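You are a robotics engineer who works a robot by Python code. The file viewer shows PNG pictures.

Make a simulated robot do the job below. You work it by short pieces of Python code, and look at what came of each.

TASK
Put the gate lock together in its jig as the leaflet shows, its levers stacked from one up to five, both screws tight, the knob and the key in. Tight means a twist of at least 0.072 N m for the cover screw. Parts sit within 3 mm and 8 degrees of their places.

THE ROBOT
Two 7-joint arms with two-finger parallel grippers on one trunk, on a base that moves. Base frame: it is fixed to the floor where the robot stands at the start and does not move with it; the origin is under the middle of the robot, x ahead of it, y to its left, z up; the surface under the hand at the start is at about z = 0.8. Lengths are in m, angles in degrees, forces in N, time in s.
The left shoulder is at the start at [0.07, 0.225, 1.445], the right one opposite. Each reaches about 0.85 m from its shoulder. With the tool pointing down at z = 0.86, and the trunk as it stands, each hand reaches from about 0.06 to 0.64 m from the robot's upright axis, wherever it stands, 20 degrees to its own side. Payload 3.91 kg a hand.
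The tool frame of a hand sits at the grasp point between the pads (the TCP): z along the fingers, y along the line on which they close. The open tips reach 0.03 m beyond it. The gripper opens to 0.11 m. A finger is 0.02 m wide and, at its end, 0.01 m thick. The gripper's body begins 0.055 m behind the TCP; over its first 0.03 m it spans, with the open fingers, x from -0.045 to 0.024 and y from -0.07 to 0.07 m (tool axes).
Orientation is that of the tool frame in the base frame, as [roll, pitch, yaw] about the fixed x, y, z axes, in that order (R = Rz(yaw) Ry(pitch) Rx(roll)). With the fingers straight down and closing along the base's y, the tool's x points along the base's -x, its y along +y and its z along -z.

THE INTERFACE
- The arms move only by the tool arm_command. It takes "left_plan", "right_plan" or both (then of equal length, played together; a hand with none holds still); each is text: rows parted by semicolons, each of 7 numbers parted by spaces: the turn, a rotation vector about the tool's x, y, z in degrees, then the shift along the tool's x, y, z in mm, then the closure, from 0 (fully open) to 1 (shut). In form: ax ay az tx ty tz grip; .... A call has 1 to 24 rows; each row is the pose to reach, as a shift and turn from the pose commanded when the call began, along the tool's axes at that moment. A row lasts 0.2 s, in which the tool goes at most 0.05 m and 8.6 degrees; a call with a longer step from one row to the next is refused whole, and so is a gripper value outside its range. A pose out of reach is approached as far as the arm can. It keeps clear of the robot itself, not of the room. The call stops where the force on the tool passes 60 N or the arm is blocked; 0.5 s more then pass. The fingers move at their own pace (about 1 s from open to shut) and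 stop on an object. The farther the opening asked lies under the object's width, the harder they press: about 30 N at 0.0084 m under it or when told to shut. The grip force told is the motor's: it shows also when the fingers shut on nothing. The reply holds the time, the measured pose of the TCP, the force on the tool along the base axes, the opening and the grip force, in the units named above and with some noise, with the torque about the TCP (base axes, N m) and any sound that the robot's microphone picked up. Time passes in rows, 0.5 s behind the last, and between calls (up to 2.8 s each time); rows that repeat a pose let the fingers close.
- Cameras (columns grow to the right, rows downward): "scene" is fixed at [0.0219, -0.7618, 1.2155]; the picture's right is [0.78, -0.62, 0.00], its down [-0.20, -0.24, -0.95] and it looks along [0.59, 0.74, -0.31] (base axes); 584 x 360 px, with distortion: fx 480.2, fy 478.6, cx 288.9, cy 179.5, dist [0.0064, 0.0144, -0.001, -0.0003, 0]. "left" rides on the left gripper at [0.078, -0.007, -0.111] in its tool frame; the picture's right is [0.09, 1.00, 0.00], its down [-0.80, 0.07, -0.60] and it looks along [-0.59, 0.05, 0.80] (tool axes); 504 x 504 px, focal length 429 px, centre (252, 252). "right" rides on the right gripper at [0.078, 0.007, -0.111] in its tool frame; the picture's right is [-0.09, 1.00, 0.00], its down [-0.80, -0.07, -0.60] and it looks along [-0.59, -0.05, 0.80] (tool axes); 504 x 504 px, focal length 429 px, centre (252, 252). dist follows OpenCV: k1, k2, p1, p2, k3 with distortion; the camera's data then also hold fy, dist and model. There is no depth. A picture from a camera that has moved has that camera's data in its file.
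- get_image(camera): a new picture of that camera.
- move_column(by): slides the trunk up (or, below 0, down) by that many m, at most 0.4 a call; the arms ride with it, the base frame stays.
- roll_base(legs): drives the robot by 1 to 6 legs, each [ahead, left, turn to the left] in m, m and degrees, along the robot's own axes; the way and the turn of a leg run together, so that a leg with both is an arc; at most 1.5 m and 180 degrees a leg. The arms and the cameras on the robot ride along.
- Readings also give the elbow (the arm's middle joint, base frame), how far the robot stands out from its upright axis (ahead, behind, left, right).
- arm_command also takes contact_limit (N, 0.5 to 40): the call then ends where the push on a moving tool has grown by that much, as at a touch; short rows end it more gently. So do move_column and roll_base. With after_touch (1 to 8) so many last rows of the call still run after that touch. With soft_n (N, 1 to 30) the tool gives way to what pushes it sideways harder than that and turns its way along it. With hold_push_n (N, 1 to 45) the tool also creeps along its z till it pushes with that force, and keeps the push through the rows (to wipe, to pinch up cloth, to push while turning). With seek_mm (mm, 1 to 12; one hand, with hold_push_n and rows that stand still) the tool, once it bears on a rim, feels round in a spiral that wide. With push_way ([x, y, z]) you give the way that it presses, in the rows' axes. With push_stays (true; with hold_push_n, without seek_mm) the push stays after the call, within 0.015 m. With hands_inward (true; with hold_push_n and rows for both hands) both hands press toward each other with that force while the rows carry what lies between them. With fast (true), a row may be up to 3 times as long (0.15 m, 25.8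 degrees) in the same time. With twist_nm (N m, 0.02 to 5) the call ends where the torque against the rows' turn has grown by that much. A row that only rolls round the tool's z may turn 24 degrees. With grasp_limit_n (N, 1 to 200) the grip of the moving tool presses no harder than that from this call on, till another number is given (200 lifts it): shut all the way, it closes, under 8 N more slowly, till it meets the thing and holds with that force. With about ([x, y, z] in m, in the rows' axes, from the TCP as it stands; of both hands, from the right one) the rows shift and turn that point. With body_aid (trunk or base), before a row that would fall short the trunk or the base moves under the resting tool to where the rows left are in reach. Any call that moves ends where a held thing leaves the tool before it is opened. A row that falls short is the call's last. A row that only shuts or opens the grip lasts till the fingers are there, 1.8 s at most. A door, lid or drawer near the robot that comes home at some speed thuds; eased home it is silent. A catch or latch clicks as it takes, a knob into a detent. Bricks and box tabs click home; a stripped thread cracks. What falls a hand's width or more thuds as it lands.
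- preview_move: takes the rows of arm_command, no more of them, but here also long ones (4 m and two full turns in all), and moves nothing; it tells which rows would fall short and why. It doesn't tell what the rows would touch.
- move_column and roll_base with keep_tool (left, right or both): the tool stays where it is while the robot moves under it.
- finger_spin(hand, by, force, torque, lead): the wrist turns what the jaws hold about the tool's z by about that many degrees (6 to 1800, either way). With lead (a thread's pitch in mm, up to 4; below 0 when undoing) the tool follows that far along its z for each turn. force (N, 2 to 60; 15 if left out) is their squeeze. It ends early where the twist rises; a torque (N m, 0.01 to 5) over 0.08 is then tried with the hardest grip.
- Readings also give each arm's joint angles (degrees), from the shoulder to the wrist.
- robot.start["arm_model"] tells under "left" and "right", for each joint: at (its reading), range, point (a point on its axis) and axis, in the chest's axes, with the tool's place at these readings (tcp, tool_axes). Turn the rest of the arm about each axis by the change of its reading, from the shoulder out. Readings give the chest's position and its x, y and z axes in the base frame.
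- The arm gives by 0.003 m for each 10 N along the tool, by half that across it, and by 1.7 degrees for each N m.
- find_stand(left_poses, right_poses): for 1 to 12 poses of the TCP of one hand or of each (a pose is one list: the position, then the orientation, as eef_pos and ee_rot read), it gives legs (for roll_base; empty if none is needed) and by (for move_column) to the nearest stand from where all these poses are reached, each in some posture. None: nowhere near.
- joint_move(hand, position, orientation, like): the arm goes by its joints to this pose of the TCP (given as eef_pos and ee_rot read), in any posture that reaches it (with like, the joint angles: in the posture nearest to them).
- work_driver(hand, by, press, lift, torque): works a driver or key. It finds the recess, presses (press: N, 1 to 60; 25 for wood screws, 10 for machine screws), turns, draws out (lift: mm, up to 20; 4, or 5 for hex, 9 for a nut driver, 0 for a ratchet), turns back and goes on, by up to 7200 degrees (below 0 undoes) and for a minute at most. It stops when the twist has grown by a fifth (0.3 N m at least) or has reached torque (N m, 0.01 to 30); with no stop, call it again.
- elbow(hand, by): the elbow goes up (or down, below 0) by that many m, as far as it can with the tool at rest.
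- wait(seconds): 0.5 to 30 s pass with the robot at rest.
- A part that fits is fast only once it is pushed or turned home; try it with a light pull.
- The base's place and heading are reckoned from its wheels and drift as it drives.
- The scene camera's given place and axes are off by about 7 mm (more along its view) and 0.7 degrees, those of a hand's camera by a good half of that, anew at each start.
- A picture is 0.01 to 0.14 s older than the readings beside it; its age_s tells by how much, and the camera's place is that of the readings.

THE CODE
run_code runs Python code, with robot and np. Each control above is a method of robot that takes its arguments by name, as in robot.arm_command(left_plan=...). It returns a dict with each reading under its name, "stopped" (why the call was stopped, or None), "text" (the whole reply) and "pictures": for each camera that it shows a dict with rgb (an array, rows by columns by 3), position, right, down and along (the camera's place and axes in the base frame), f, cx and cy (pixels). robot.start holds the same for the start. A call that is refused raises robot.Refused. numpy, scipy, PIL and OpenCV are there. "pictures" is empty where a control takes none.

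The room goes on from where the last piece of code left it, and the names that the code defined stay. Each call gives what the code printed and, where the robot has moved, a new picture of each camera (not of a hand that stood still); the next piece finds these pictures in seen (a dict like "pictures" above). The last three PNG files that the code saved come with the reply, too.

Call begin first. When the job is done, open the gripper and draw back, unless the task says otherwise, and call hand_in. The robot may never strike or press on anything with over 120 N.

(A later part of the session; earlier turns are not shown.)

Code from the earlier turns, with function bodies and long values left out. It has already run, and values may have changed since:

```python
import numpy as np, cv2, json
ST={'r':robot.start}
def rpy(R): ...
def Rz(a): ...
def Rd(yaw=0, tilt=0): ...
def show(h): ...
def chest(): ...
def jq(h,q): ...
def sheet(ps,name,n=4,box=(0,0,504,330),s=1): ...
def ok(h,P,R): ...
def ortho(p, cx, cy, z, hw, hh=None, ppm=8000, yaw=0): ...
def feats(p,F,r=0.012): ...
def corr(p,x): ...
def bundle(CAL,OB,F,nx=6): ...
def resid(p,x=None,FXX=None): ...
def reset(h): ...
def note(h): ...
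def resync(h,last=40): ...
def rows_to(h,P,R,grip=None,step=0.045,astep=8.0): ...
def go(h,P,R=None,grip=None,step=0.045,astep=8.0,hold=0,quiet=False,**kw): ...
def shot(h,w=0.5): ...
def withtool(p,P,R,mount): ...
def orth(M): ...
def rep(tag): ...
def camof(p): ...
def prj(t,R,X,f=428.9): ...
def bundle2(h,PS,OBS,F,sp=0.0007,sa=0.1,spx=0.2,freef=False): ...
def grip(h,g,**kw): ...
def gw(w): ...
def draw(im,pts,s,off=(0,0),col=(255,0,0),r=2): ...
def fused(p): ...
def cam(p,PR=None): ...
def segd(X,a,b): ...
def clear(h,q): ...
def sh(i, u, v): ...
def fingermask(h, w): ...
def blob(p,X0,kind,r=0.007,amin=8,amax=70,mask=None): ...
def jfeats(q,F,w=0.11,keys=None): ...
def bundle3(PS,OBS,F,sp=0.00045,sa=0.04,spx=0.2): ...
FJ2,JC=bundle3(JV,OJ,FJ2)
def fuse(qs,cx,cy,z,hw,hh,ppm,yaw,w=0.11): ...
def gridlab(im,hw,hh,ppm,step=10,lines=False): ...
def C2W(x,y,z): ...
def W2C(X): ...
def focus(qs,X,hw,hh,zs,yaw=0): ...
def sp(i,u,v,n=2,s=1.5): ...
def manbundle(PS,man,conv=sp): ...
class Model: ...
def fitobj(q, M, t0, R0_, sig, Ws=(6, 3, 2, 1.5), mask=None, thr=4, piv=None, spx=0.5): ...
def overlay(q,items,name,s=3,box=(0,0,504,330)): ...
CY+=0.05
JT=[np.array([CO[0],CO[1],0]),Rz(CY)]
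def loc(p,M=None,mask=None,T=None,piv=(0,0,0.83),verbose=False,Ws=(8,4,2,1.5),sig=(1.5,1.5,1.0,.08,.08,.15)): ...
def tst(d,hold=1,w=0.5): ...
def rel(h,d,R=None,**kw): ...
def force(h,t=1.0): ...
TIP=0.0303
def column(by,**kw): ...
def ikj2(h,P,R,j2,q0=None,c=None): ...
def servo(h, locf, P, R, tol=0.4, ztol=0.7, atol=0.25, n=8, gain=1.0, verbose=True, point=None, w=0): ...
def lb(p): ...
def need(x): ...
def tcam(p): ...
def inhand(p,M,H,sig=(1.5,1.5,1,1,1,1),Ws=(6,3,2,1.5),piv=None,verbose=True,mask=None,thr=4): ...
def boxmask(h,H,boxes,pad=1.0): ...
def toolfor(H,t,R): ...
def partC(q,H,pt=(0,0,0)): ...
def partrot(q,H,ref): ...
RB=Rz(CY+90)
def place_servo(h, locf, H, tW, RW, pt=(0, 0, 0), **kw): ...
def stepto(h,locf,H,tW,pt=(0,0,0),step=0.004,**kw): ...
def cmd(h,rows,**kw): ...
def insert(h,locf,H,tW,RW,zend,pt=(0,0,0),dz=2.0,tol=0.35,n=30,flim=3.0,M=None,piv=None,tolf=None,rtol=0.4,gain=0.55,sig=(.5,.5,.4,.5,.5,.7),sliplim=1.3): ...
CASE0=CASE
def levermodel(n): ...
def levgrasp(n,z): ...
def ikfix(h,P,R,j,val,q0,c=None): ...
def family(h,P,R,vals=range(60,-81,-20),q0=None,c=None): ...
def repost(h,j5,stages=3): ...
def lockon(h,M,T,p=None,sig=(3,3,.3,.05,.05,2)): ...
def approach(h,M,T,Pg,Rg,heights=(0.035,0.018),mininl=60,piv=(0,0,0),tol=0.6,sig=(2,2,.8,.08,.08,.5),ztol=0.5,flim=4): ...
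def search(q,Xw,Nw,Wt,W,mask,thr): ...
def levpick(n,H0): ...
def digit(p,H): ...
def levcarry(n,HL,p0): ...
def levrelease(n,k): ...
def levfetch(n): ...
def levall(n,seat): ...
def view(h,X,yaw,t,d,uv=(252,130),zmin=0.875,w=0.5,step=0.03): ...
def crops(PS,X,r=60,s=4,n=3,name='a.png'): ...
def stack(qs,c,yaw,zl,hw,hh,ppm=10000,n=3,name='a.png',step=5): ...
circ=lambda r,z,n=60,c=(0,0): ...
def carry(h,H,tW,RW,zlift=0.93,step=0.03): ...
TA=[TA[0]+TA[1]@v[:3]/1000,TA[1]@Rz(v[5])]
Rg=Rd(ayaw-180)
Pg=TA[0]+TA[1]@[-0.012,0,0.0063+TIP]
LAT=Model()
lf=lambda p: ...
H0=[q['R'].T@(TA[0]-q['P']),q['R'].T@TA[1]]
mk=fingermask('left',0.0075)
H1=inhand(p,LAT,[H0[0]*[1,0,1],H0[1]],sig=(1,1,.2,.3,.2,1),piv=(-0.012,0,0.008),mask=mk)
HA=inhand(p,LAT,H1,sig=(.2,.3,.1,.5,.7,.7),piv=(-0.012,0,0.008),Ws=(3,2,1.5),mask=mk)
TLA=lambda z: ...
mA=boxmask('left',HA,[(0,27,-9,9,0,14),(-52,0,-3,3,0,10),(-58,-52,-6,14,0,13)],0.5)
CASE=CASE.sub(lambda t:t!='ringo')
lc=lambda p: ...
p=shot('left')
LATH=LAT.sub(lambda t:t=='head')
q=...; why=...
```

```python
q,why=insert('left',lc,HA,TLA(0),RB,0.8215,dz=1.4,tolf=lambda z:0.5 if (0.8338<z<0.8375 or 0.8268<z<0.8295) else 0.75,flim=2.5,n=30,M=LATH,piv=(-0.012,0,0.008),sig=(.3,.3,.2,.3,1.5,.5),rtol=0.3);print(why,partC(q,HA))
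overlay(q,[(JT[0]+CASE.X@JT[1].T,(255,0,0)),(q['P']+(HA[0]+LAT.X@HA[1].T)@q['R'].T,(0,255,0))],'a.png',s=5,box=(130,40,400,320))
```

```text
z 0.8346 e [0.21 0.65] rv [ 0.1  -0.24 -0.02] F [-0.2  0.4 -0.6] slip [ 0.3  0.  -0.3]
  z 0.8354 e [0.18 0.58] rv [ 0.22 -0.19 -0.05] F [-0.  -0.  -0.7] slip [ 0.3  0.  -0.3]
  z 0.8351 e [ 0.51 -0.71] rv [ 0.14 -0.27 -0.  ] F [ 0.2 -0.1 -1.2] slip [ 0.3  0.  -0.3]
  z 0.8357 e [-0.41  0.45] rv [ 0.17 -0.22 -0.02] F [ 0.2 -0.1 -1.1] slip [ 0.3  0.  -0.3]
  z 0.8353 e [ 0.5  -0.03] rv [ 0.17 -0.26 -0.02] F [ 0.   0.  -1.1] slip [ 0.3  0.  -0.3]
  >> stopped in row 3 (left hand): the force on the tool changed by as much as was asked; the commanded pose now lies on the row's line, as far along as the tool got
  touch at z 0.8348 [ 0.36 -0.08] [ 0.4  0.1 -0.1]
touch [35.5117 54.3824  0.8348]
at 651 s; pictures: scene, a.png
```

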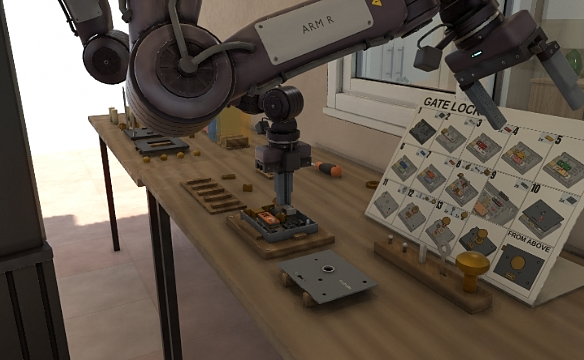

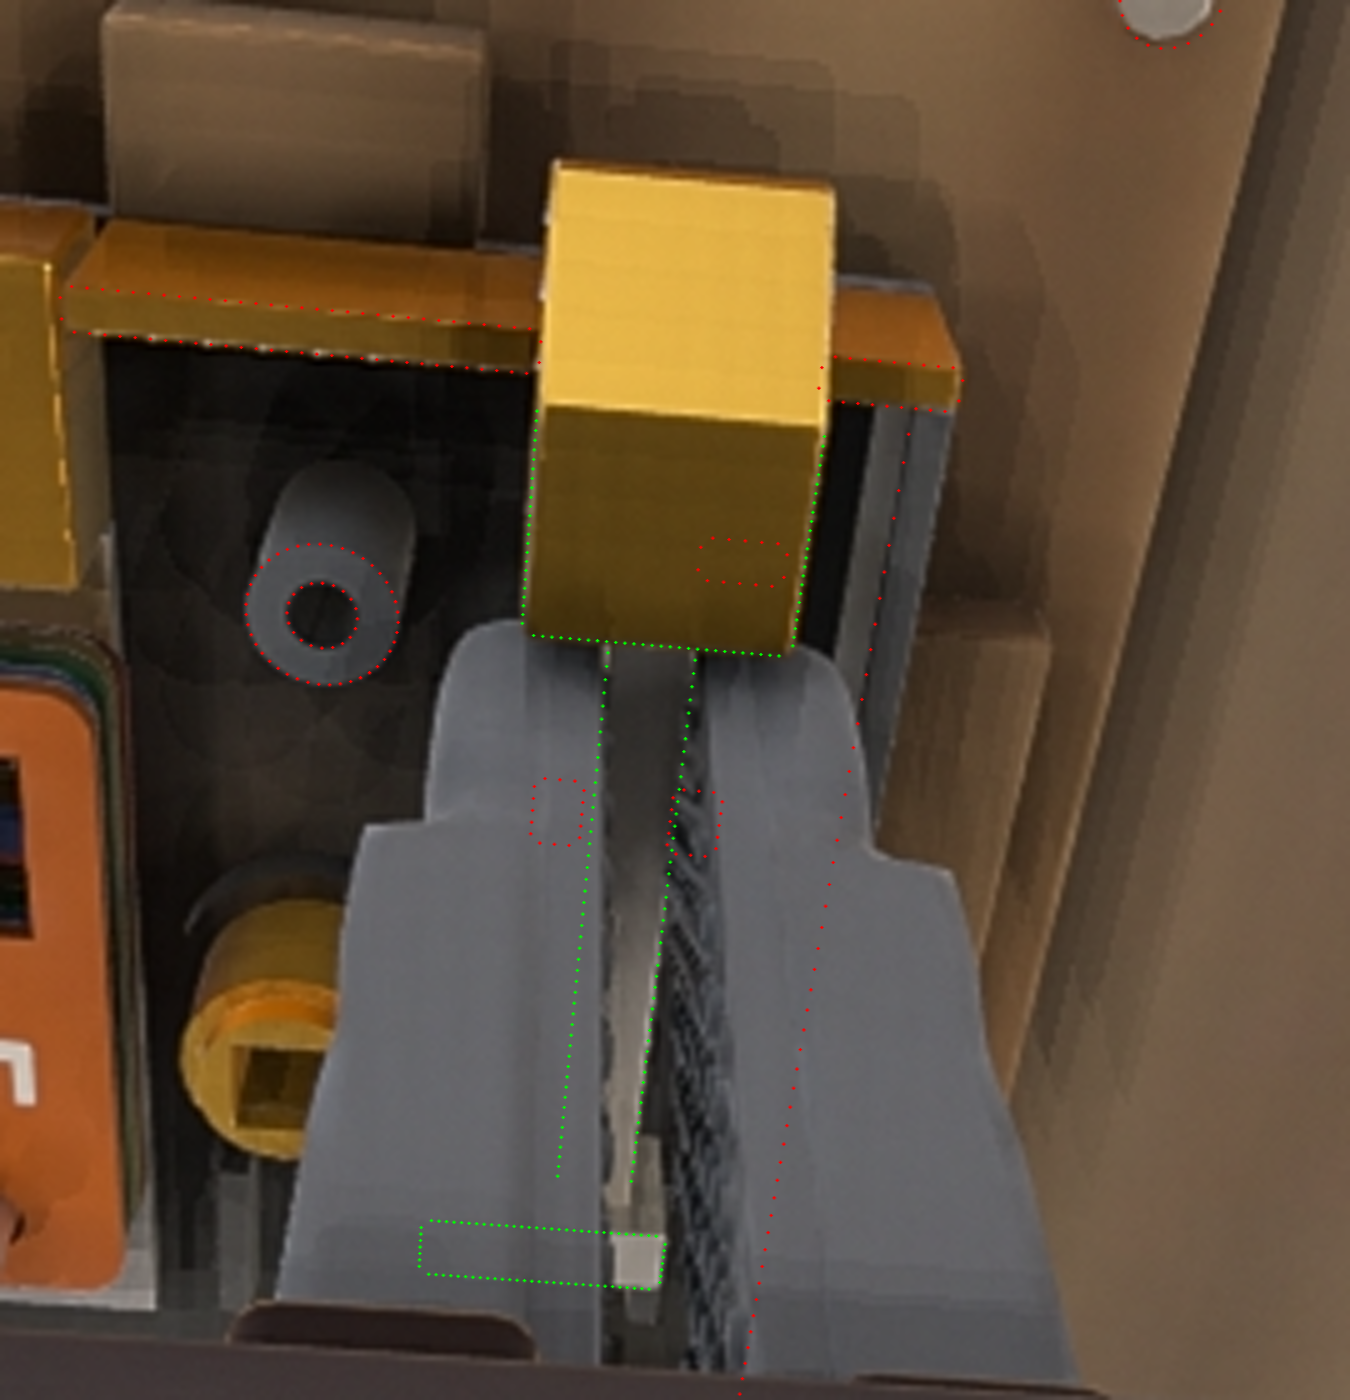

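```python
TLA=lambda z:C2W(36.15,54.3,z)
rel('left',(0,0,0.8),hold=2)
q,why=insert('left',lc,HA,TLA(0),RB,0.8215,dz=1.4,tolf=lambda z:0.4 if (0.8338<z<0.8375) else 0.55 if 0.8268<z<0.8295 else 0.75,flim=2.5,n=36,M=LATH,piv=(-0.012,0,0.008),sig=(.3,.3,.2,.3,1.5,.5),rtol=0.35,gain=0.45);print(why,partC(q,HA))
```

```text
z 0.8356 e [ 0.63 -0.18] rv [ 0.16 -0.25 -0.01] F [ 0.2  0.  -0.8] slip [ 0.3  0.  -0.3]
  z 0.8357 e [ 0.56 -0.15] rv [ 0.16 -0.25 -0.04] F [-0.3  0.1 -0.6] slip [ 0.3  0.  -0.3]
  z 0.8356 e [-0.39  0.21] rv [ 0.15 -0.2  -0.05] F [-0.1 -0.2 -0.9] slip [ 0.3  0.  -0.3]
  z 0.8351 e [ 0.42 -0.28] rv [ 0.14 -0.32 -0.02] F [-0.1 -0.2 -0.6] slip [ 0.3  0.  -0.3]
  z 0.8352 e [ 0.38 -0.24] rv [ 0.14 -0.31 -0.01] F [ 0.2 -0.3 -0.9] slip [ 0.3  0.  -0.3]
  z 0.8361 e [ 0.36 -0.34] rv [ 0.17 -0.23 -0.04] F [ 0.   0.1 -0.8] slip [ 0.3  0.  -0.3]
  z 0.8361 e [ 0.31 -0.32] rv [ 0.17 -0.23 -0.04] F [-0.2 -0.1 -1.1] slip [ 0.3  0.  -0.3]
  z 0.8361 e [ 0.32 -0.34] rv [ 0.16 -0.23 -0.03] F [-0.2  0.3 -1.2] slip [ 0.3  0.  -0.3]
  z 0.8357 e [0.62 0.24] rv [ 0.16 -0.23 -0.04] F [ 0.   0.  -0.9] slip [ 0.3  0.  -0.3]
  z 0.8358 e [0.49 0.24] rv [ 0.16 -0.23 -0.04] F [ 0.   0.1 -0.9] slip [ 0.3  0.  -0.3]
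  z 0.8355 e [-0.44  0.67] rv [ 0.13 -0.23 -0.02] F [ 0.3 -0.5 -0.7] slip [ 0.3  0.  -0.3]
  z 0.8359 e [-0.81  0.05] rv [ 0.12 -0.24 -0.04] F [ 0.3  0.  -1. ] slip [ 0.3  0.  -0.3]
  z 0.8359 e [-0.87  0.1 ] rv [ 0.13 -0.23 -0.02] F [ 0.   0.  -1.4] slip [ 0.3  0.  -0.3]
  z 0.8366 e [0.47 0.42] rv [ 0.17 -0.24 -0.02] F [-0.2  0.  -0.9] slip [ 0.3  0.  -0.3]
  z 0.8363 e [-0.19 -0.54] rv [ 0.18 -0.22 -0.03] F [-0.2 -0.4 -0.7] slip [ 0.3  0.  -0.3]
  z 0.8359 e [0.3  0.21] rv [ 0.13 -0.26 -0.03] F [ 0.1  0.  -1.3] slip [ 0.3  0.  -0.3]
  z 0.8339 e [-0.61 -0.37] rv [ 0.07 -0.25 -0.08] F [-0.9  0.4 -0.9] slip [ 0.3  0.  -0.3]
  z 0.8344 e [ 0.1  -0.18] rv [ 0.1  -0.21 -0.02] F [ 0.1 -0.1 -0.4] slip [ 0.3 -0.  -0.3]
  z 0.8328 e [0.5  0.46] rv [ 0.02 -0.24  0.02] F [-0.3 -0.6 -0.8] slip [ 0.3  0.  -0.3]
  z 0.8318 e [0.39 0.28] rv [ 0.1  -0.16 -0.02] F [-0.1 -0.1 -0.9] slip [ 0.3  0.  -0.3]
  z 0.8303 e [-0.16  0.27] rv [ 0.07 -0.15  0.01] F [-0.2 -0.1 -0.8] slip [ 0.3  0.  -0.3]
  z 0.8282 e [-0.24  0.14] rv [ 0.05 -0.2   0.  ] F [ 0.3 -0.1 -1. ] slip [ 0.3 -0.  -0.3]
  z 0.8276 e [-0.46  0.29] rv [ 0.05 -0.22 -0.02] F [-0.8 -0.1 -0.6] slip [ 0.3 -0.  -0.3]
  z 0.8274 e [-0.46  0.25] rv [ 0.18 -0.24 -0.03] F [-0.3 -0.  -0.9] slip [ 0.3 -0.  -0.3]
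  z 0.8250 e [-0.41  0.09] rv [ 0.08 -0.25 -0.02] F [-0.8 -0.  -0.9] slip [ 0.3 -0.  -0.3]
  z 0.8227 e [-0.39  0.03] rv [ 0.13 -0.24 -0.02] F [-0.6 -0.  -0.8] slip [ 0.3 -0.  -0.3]
  z 0.8224 e [ 0.46 -0.52] rv [ 0.05 -0.28  0.04] F [ 0.   0.  -0.9] slip [ 0.2  0.  -0.2]
  z 0.8211 e [ 0.23 -0.6 ] rv [ 0.12 -0.23  0.02] F [-0.2  0.4 -1. ] slip [ 0.2  0.  -0.2]
end [35.9226 54.9033  0.8211]
at 681 s; pictures: scene, left
```

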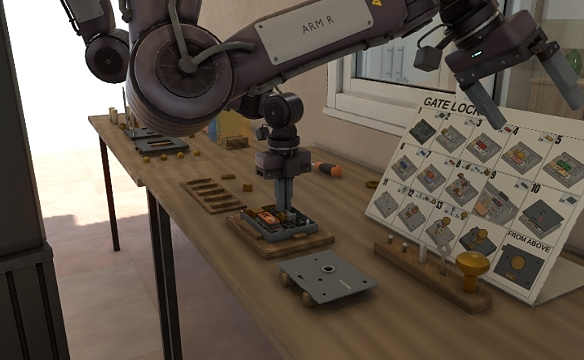

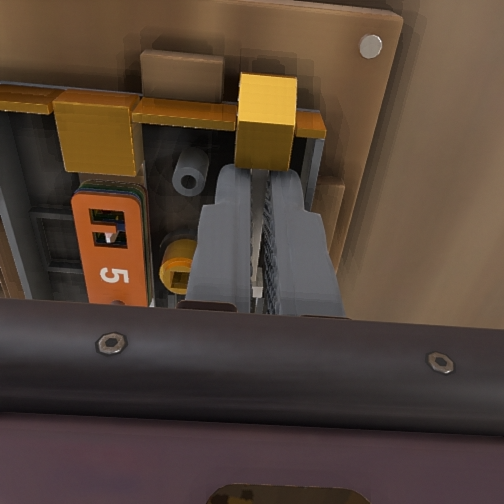

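```python
grip('left',gw(0.0088));show('left');rel('left',(0,0,20),step=0.003,hold=0,contact_limit=4)
rel('left',(0,0,10),step=0.01)
go('left',C2W(15,25,0.885),Rd(CY-90),grip=0.0,step=0.015,hold=3,quiet=True)
p=shot('left');q=loc(p,verbose=True)
t,R_,s_=fitobj(q,LAT,TLA(0.8189),RB,[1,1,1,.3,.3,2],mask=fingermask('left',0.11));print(s_['n'],s_['inl'],s_['rms'],np.round(s_['v'],2),W2C(t))
overlay(q,[(t+LAT.X@R_.T,(0,255,0))],'b.png')
rel('left',(0,0,15),step=0.015)
XK=np.array([0.672,0.229,0.81])
KV=[]
for yaw,t,d in [(-130,5,0.195),(-70,8,0.195),(-10,8,0.195),(50,8,0.195)]:
    p=view('left',XK,yaw,t,d)
    if p: KV.append(p);print(yaw,t,p['tp'],p['q'])
cvK=crops(KV,XK,r=55,s=6,n=2)
```

```text
left pos [0.6174, 0.0062, 0.8579] rot [-179.5, 0.0, 79.8] F [-1.9, 0.0, 2.9] T [0.02, 0.01, 0.04] w 0.0077 gf 0.0 t 682.1
loc 362 332 0.25 [-0.08  0.56  0.47  0.04 -0.   -0.01] [0.03 0.04 0.1  0.06 0.07 0.03]
240 231 0.16 [ 0.36  0.54 -0.31 -0.   -0.05 -0.13] [35.606  54.6583  0.8186]
-130 5 [0.6741 0.2267 0.8832] [20.1, 15.4, -10.0, 59.3, -67.3, -66.5, -60.9]
-70 8 [0.6716 0.2297 0.8844] [9.0, 6.9, 6.1, 70.6, -50.1, -72.1, -28.1]
-10 8 [0.6713 0.2298 0.8817] [1.2, 3.0, 1.7, 80.2, -15.9, -73.2, 3.8]
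50 8 [0.6683 0.229  0.8831] [3.0, 1.3, -7.9, 78.3, 21.2, -75.9, 36.9]
at 698 s; pictures: scene, left, b.png, a.png
```

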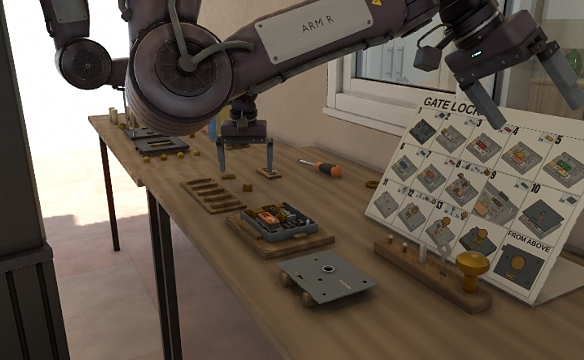

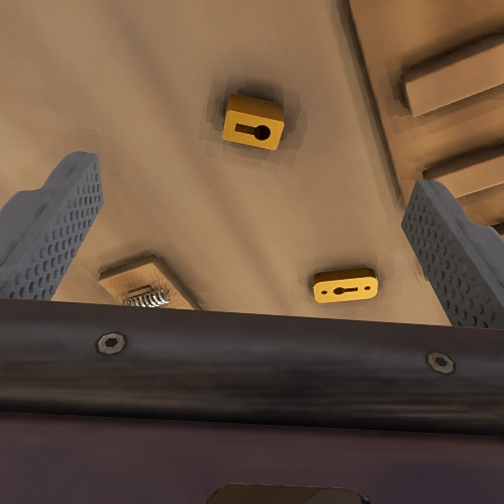

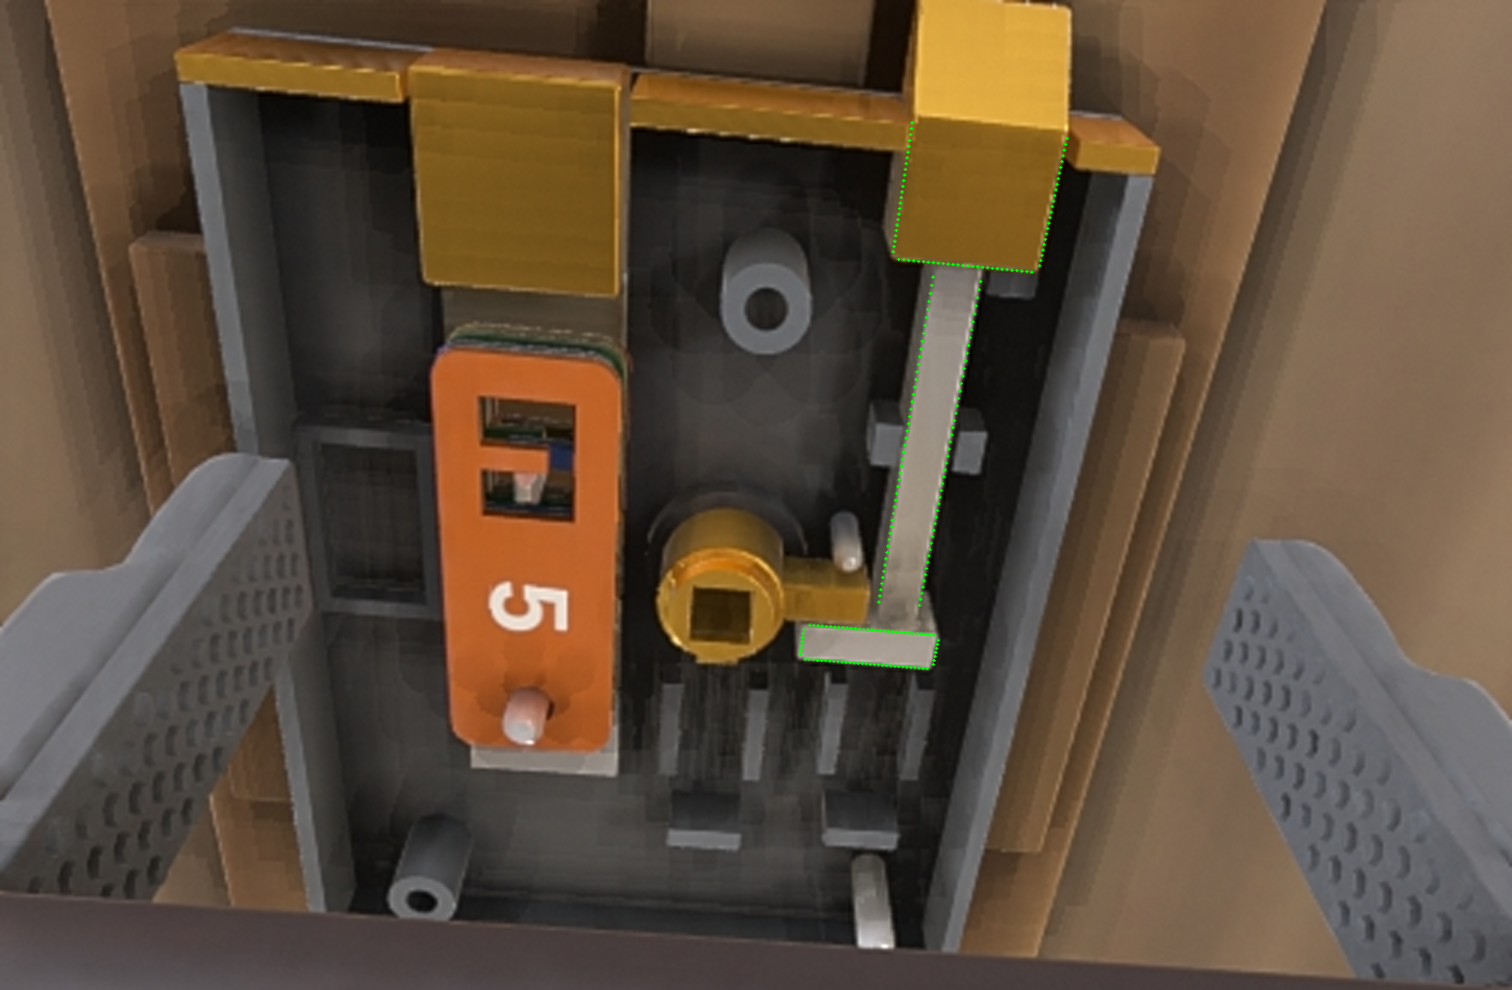

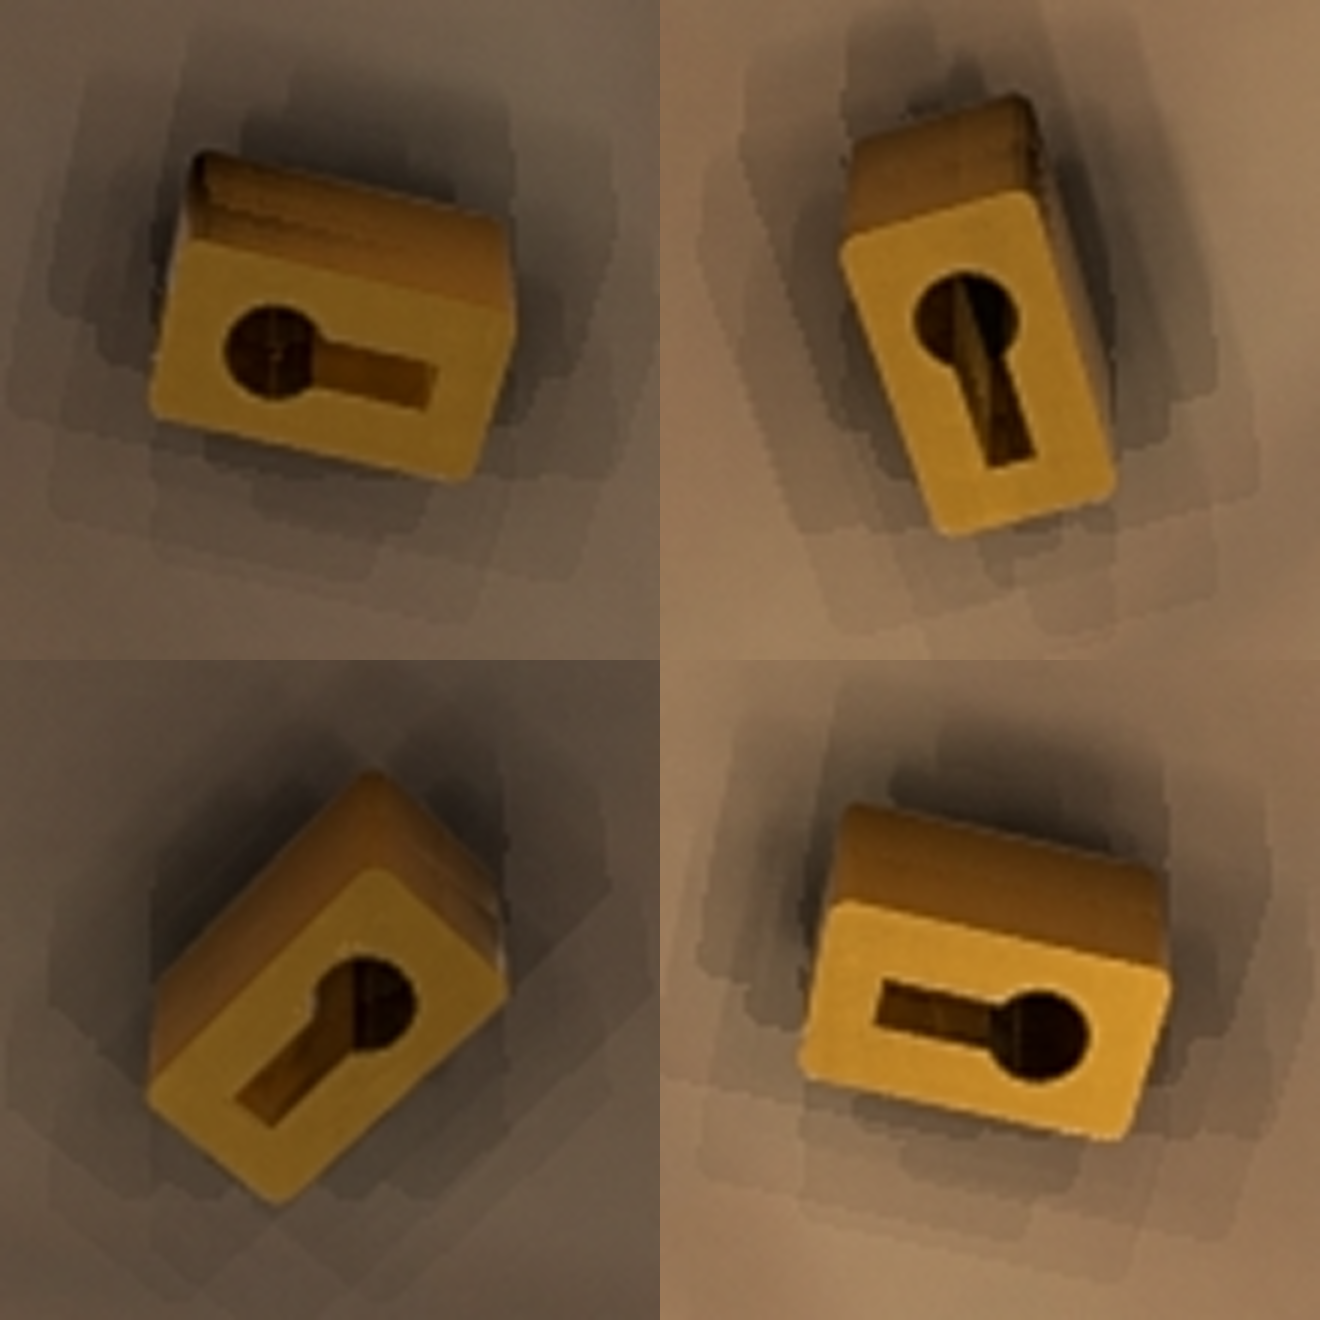

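```python
man={'h':[(272,353),(966,321),(366,1004),(1040,1036)],'A':[(438,364),(1035,456),(272,1129),(871,1023)],'B':[(426,412),(988,470),(238,1099),(882,977)]}
FK,KC=manbundle(KV,man,cvK);print(FK)
d=FK['h']-(FK['A']+FK['B'])/2;kyaw=np.degrees(np.arctan2(d[1],d[0]));print(kyaw,np.linalg.norm(d))
zk=np.mean([v[2] for v in FK.values()]);cK=FK['h']-Rz(kyaw)@[0.004,0,0]
stack(KC,cK,kyaw-90,[zk,0.7996],0.018,0.013,20000,n=2,step=2)
stack(JC,C2W(-42,8,0),CY,[0.8223,0.8215],0.018,0.013,20000,n=2,name='b.png',step=2)
```

```text
px 0.1428846941255842 pose corr [0.5242 0.3279 0.1914] [0.0027 0.004  0.0005]
{'h': array([0.6694, 0.2316, 0.8154]), 'A': array([0.6785, 0.2242, 0.8151]), 'B': array([0.6758, 0.2219, 0.8154])}
131.9885761009746 0.011585009934382912
at 698 s; pictures: a.png, b.png
```

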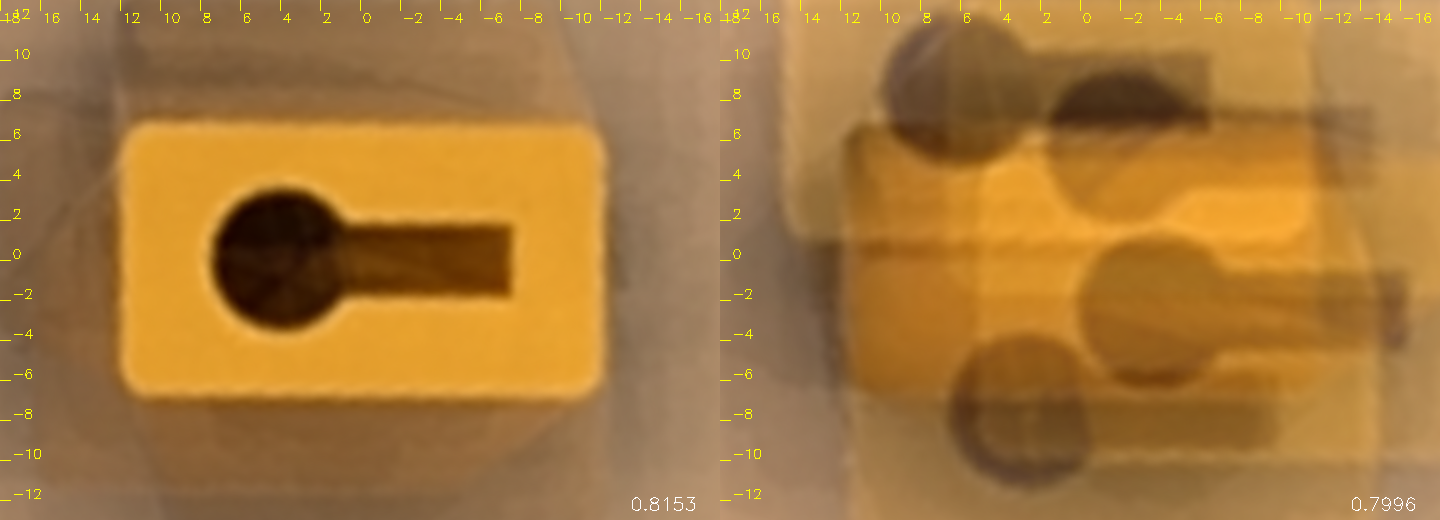

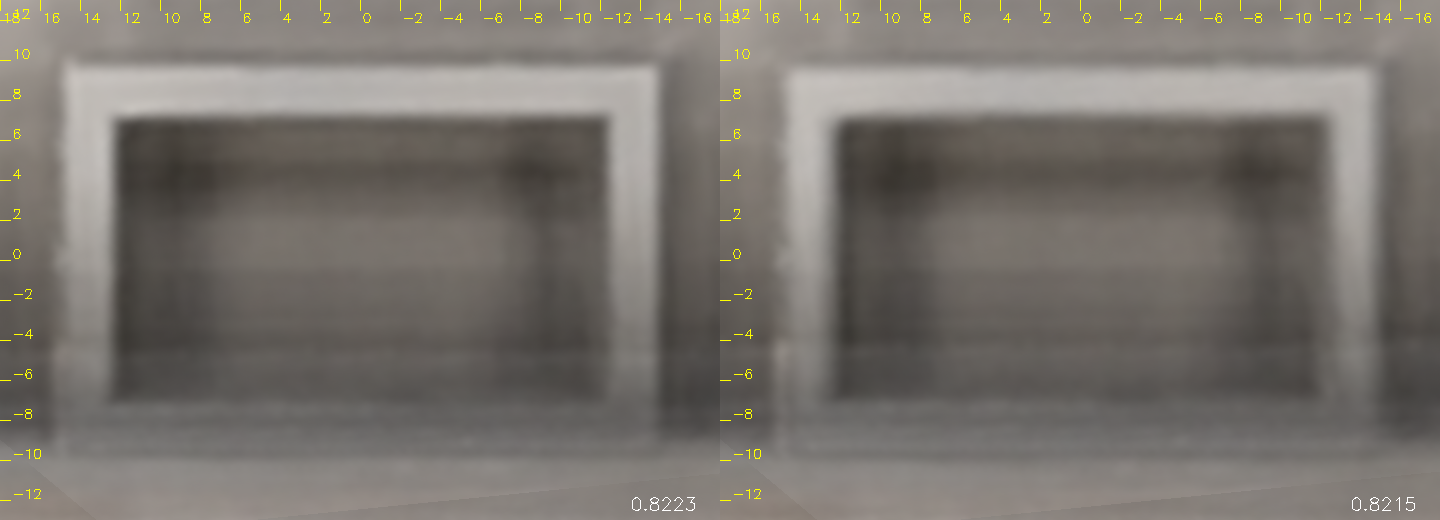

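```python
KEYB=Model();wk=np.array([.6,.5,-.3])
KEYB.rect(-12.1,12.1,-6.85,6.85,15.7,1,wk,'out',0.6,1.6)
KEYB.circ((4,0,15.7),3.5,-1,wk,'hole',24,a0=-140,a1=140)
KEYB.rect(-7.6,0.7,-1.8,1.8,15.7,-1,wk,'slot',0.5,0.6,sides='023')
KEYB.done()
TK=[np.r_[cK[:2],0.7996],Rz(kyaw)]
def refine(qs,M,T,sig=(1,1,.1,.05,.05,2),w=0.11):
    out=[]
    for qq in qs:
        t,R_,s_=fitobj(qq,M,*T,sig,mask=fingermask(qq['h'],w));print(s_['n'],s_['inl'],s_['rms'],np.round(s_['v'],2));out.append(s_['v'])
    v=np.median(out,0);return [T[0]+T[1]@(v[:3]*[1,1,0])/1000,T[1]@Rz(v[5])]
TK=refine(KC,KEYB,TK);kyaw=rpy(TK[1])[2]
Rg=Rd(kyaw-90);Pg=TK[0]+[0,0,0.0157-0.0037+TIP]-Rg@[0.0013,0,0];print(Pg,kyaw)
Pu=Pg+[0,0,0.05]
need(ok('left',Pu,Rg));go('left',Pu,Rg,grip=gw(0.04),hold=3,step=0.02);print(ST['all']['left_joint angles'])
T,s_=lockon('left',KEYB,TK);need(s_['inl']>80)
q,H0=approach('left',KEYB,TK,Pg,Rg,piv=(0,0,0.0157),tol=0.6,ztol=0.5,mininl=70,sig=(2,2,.5,.08,.08,.3));print(H0[0],ST['all']['left_eef_pos'],Pg)
overlay(q,[(TK[0]+KEYB.X@TK[1].T,(0,255,0))],'a.png',s=6,box=(150,110,370,270))
```

```text
167 164 0.1 [-0.08 -0.06  0.    0.    0.   -0.15]
167 167 0.11 [-0.04  0.01  0.01  0.    0.   -0.29]
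167 165 0.28 [-0.22  0.12 -0.03  0.   -0.   -0.36]
167 166 0.09 [-0.09 -0.12 -0.01  0.   -0.   -0.24]
[0.6731 0.2295 0.8419] 131.72364556513978
left pos [0.6724, 0.2296, 0.8936] rot [179.9, -0.2, -138.3] F [-0.1, 0.1, -0.4] T [-0.01, 0.0, 0.0] w 0.0399 gf 0.1 t 699.3
[5.9, -1.6, 0.1, 77.0, 12.7, -82.9, 29.1]
lockon 167 167 0.15 [ 0.12  0.31 -0.09  0.    0.    0.12]
  approach [ -0.95  -1.12 -14.8 ]
  servo [-0.52  0.24 -2.34] [-0.03 -0.37 -0.41] 167 0.14
  servo [ 0.41  0.32 -1.26] [-0.1   0.22  0.12] 167 0.19
  servo [ 0.48  0.1  -0.54] [-0.09  0.25  0.07] 167 0.14
  servo [-0.42  0.49 -0.84] [-0.1   0.2   0.09] 167 0.12
  servo [-0.5   0.18  0.21] [-0.08  0.25  0.11] 167 0.13
[0.0017 0.0005 0.0421] [0.6742, 0.23, 0.8418] [0.6731 0.2295 0.8419]
at 706 s; pictures: scene, left, a.png
```

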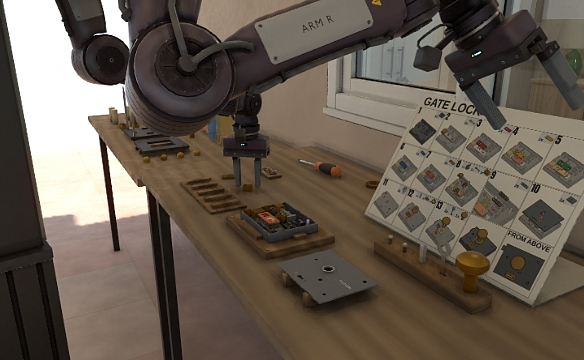

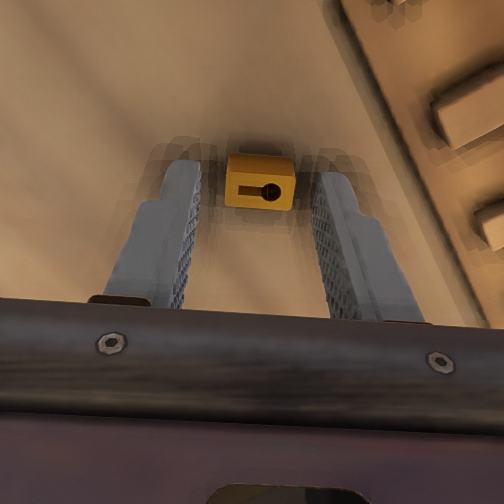

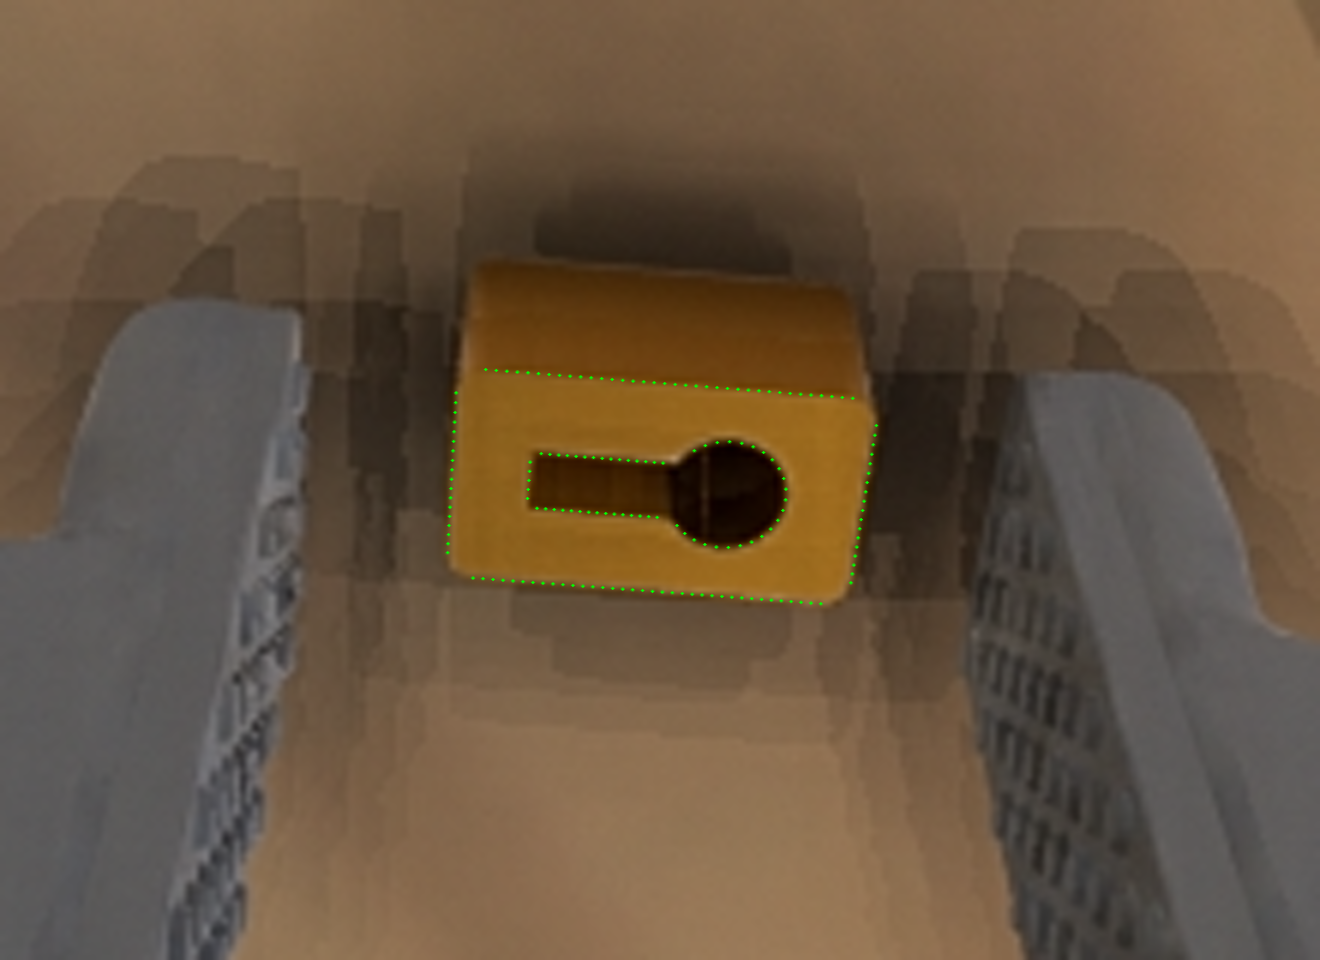

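```python
grip('left',gw(0.03));grip('left',1.0);show('left');need(0.021<ST['all']['left_grip_width']<0.025)
p=shot('left');H1=inhand(p,KEYB,[H0[0]*[1,0,1],H0[1]],sig=(1,1,.25,.3,.3,1),piv=(0,0,0.014))
rel('left',(0,0,15),step=0.005,hold=2);show('left')
p=shot('left');HK=inhand(p,KEYB,H1,sig=(.3,.3,.1,.5,.5,.7),piv=(0,0,0.014),Ws=(3,2,1.5))
kb=np.array([[x,y,0] for x in np.linspace(-11,11,12) for y in(-6.85,6.85)])/1000
overlay(tcam(p),[(HK[0]+KEYB.X@HK[1].T,(0,255,0)),(HK[0]+kb@HK[1].T,(255,0,0))],'b.png',s=6,box=(150,110,370,270))
TKY=lambda z:C2W(-42,8,z)
carry('left',HK,TKY(0.856),RB,zlift=0.90)
mK=boxmask('left',HK,[(-12,12,-7,7,0,15.7)],0.5)
CASE=CASE.sub(lambda t:t not in('guide','stop'))
lc=lambda p:loc(p,mask=mK)
stepto('left',lc,HK,TKY(0.843),step=0.006)
q,okk=place_servo('left',lc,HK,TKY(0.838),RB,tol=0.7,ztol=1.5,atol=0.4,n=6,gain=0.65)
overlay(q,[(JT[0]+CASE0.X@JT[1].T,(255,0,0))],'a.png')
```

```text
left pos [0.6717, 0.2293, 0.8416] rot [179.8, 0.2, -138.4] F [0.2, -0.4, 0.0] T [-0.01, -0.01, -0.02] w 0.0229 gf 30.3 t 707.4
inhand 132 125 0.19 t [ 1.08  0.15 42.13] rot [  0.26  -0.1  -89.92] dv [ 0.15 -0.65 -0.04  0.03  0.   -0.02] sd [0.07 0.13 0.23 0.28 0.3  0.42]
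left pos [0.6715, 0.2305, 0.856] rot [179.8, 0.2, -138.4] F [-0.1, -0.2, -0.9] T [0.03, 0.01, 0.02] w 0.0229 gf 29.2 t 709.2
inhand 117 109 0.2 t [ 1.08  0.16 42.13] rot [  0.3   -0.08 -89.89] dv [ 0.01 -0.   -0.01  0.03  0.02  0.02] sd [0.07 0.07 0.1  0.43 0.48 0.47]
[-2.8, 1.8, -42.8, 87.6, 7.7, -84.0, 25.0]
  servo [ 1.87 -0.9  -6.12] [-0.25  0.1   0.09] 229 0.18
  servo [ 0.48 -0.08 -1.62] [-0.14 -0.02  0.13] 230 0.17
  servo [ 0.4  -0.25 -0.7 ] [-0.15 -0.05  0.13] 234 0.16
at 716 s; pictures: scene, left, b.png, a.png
```

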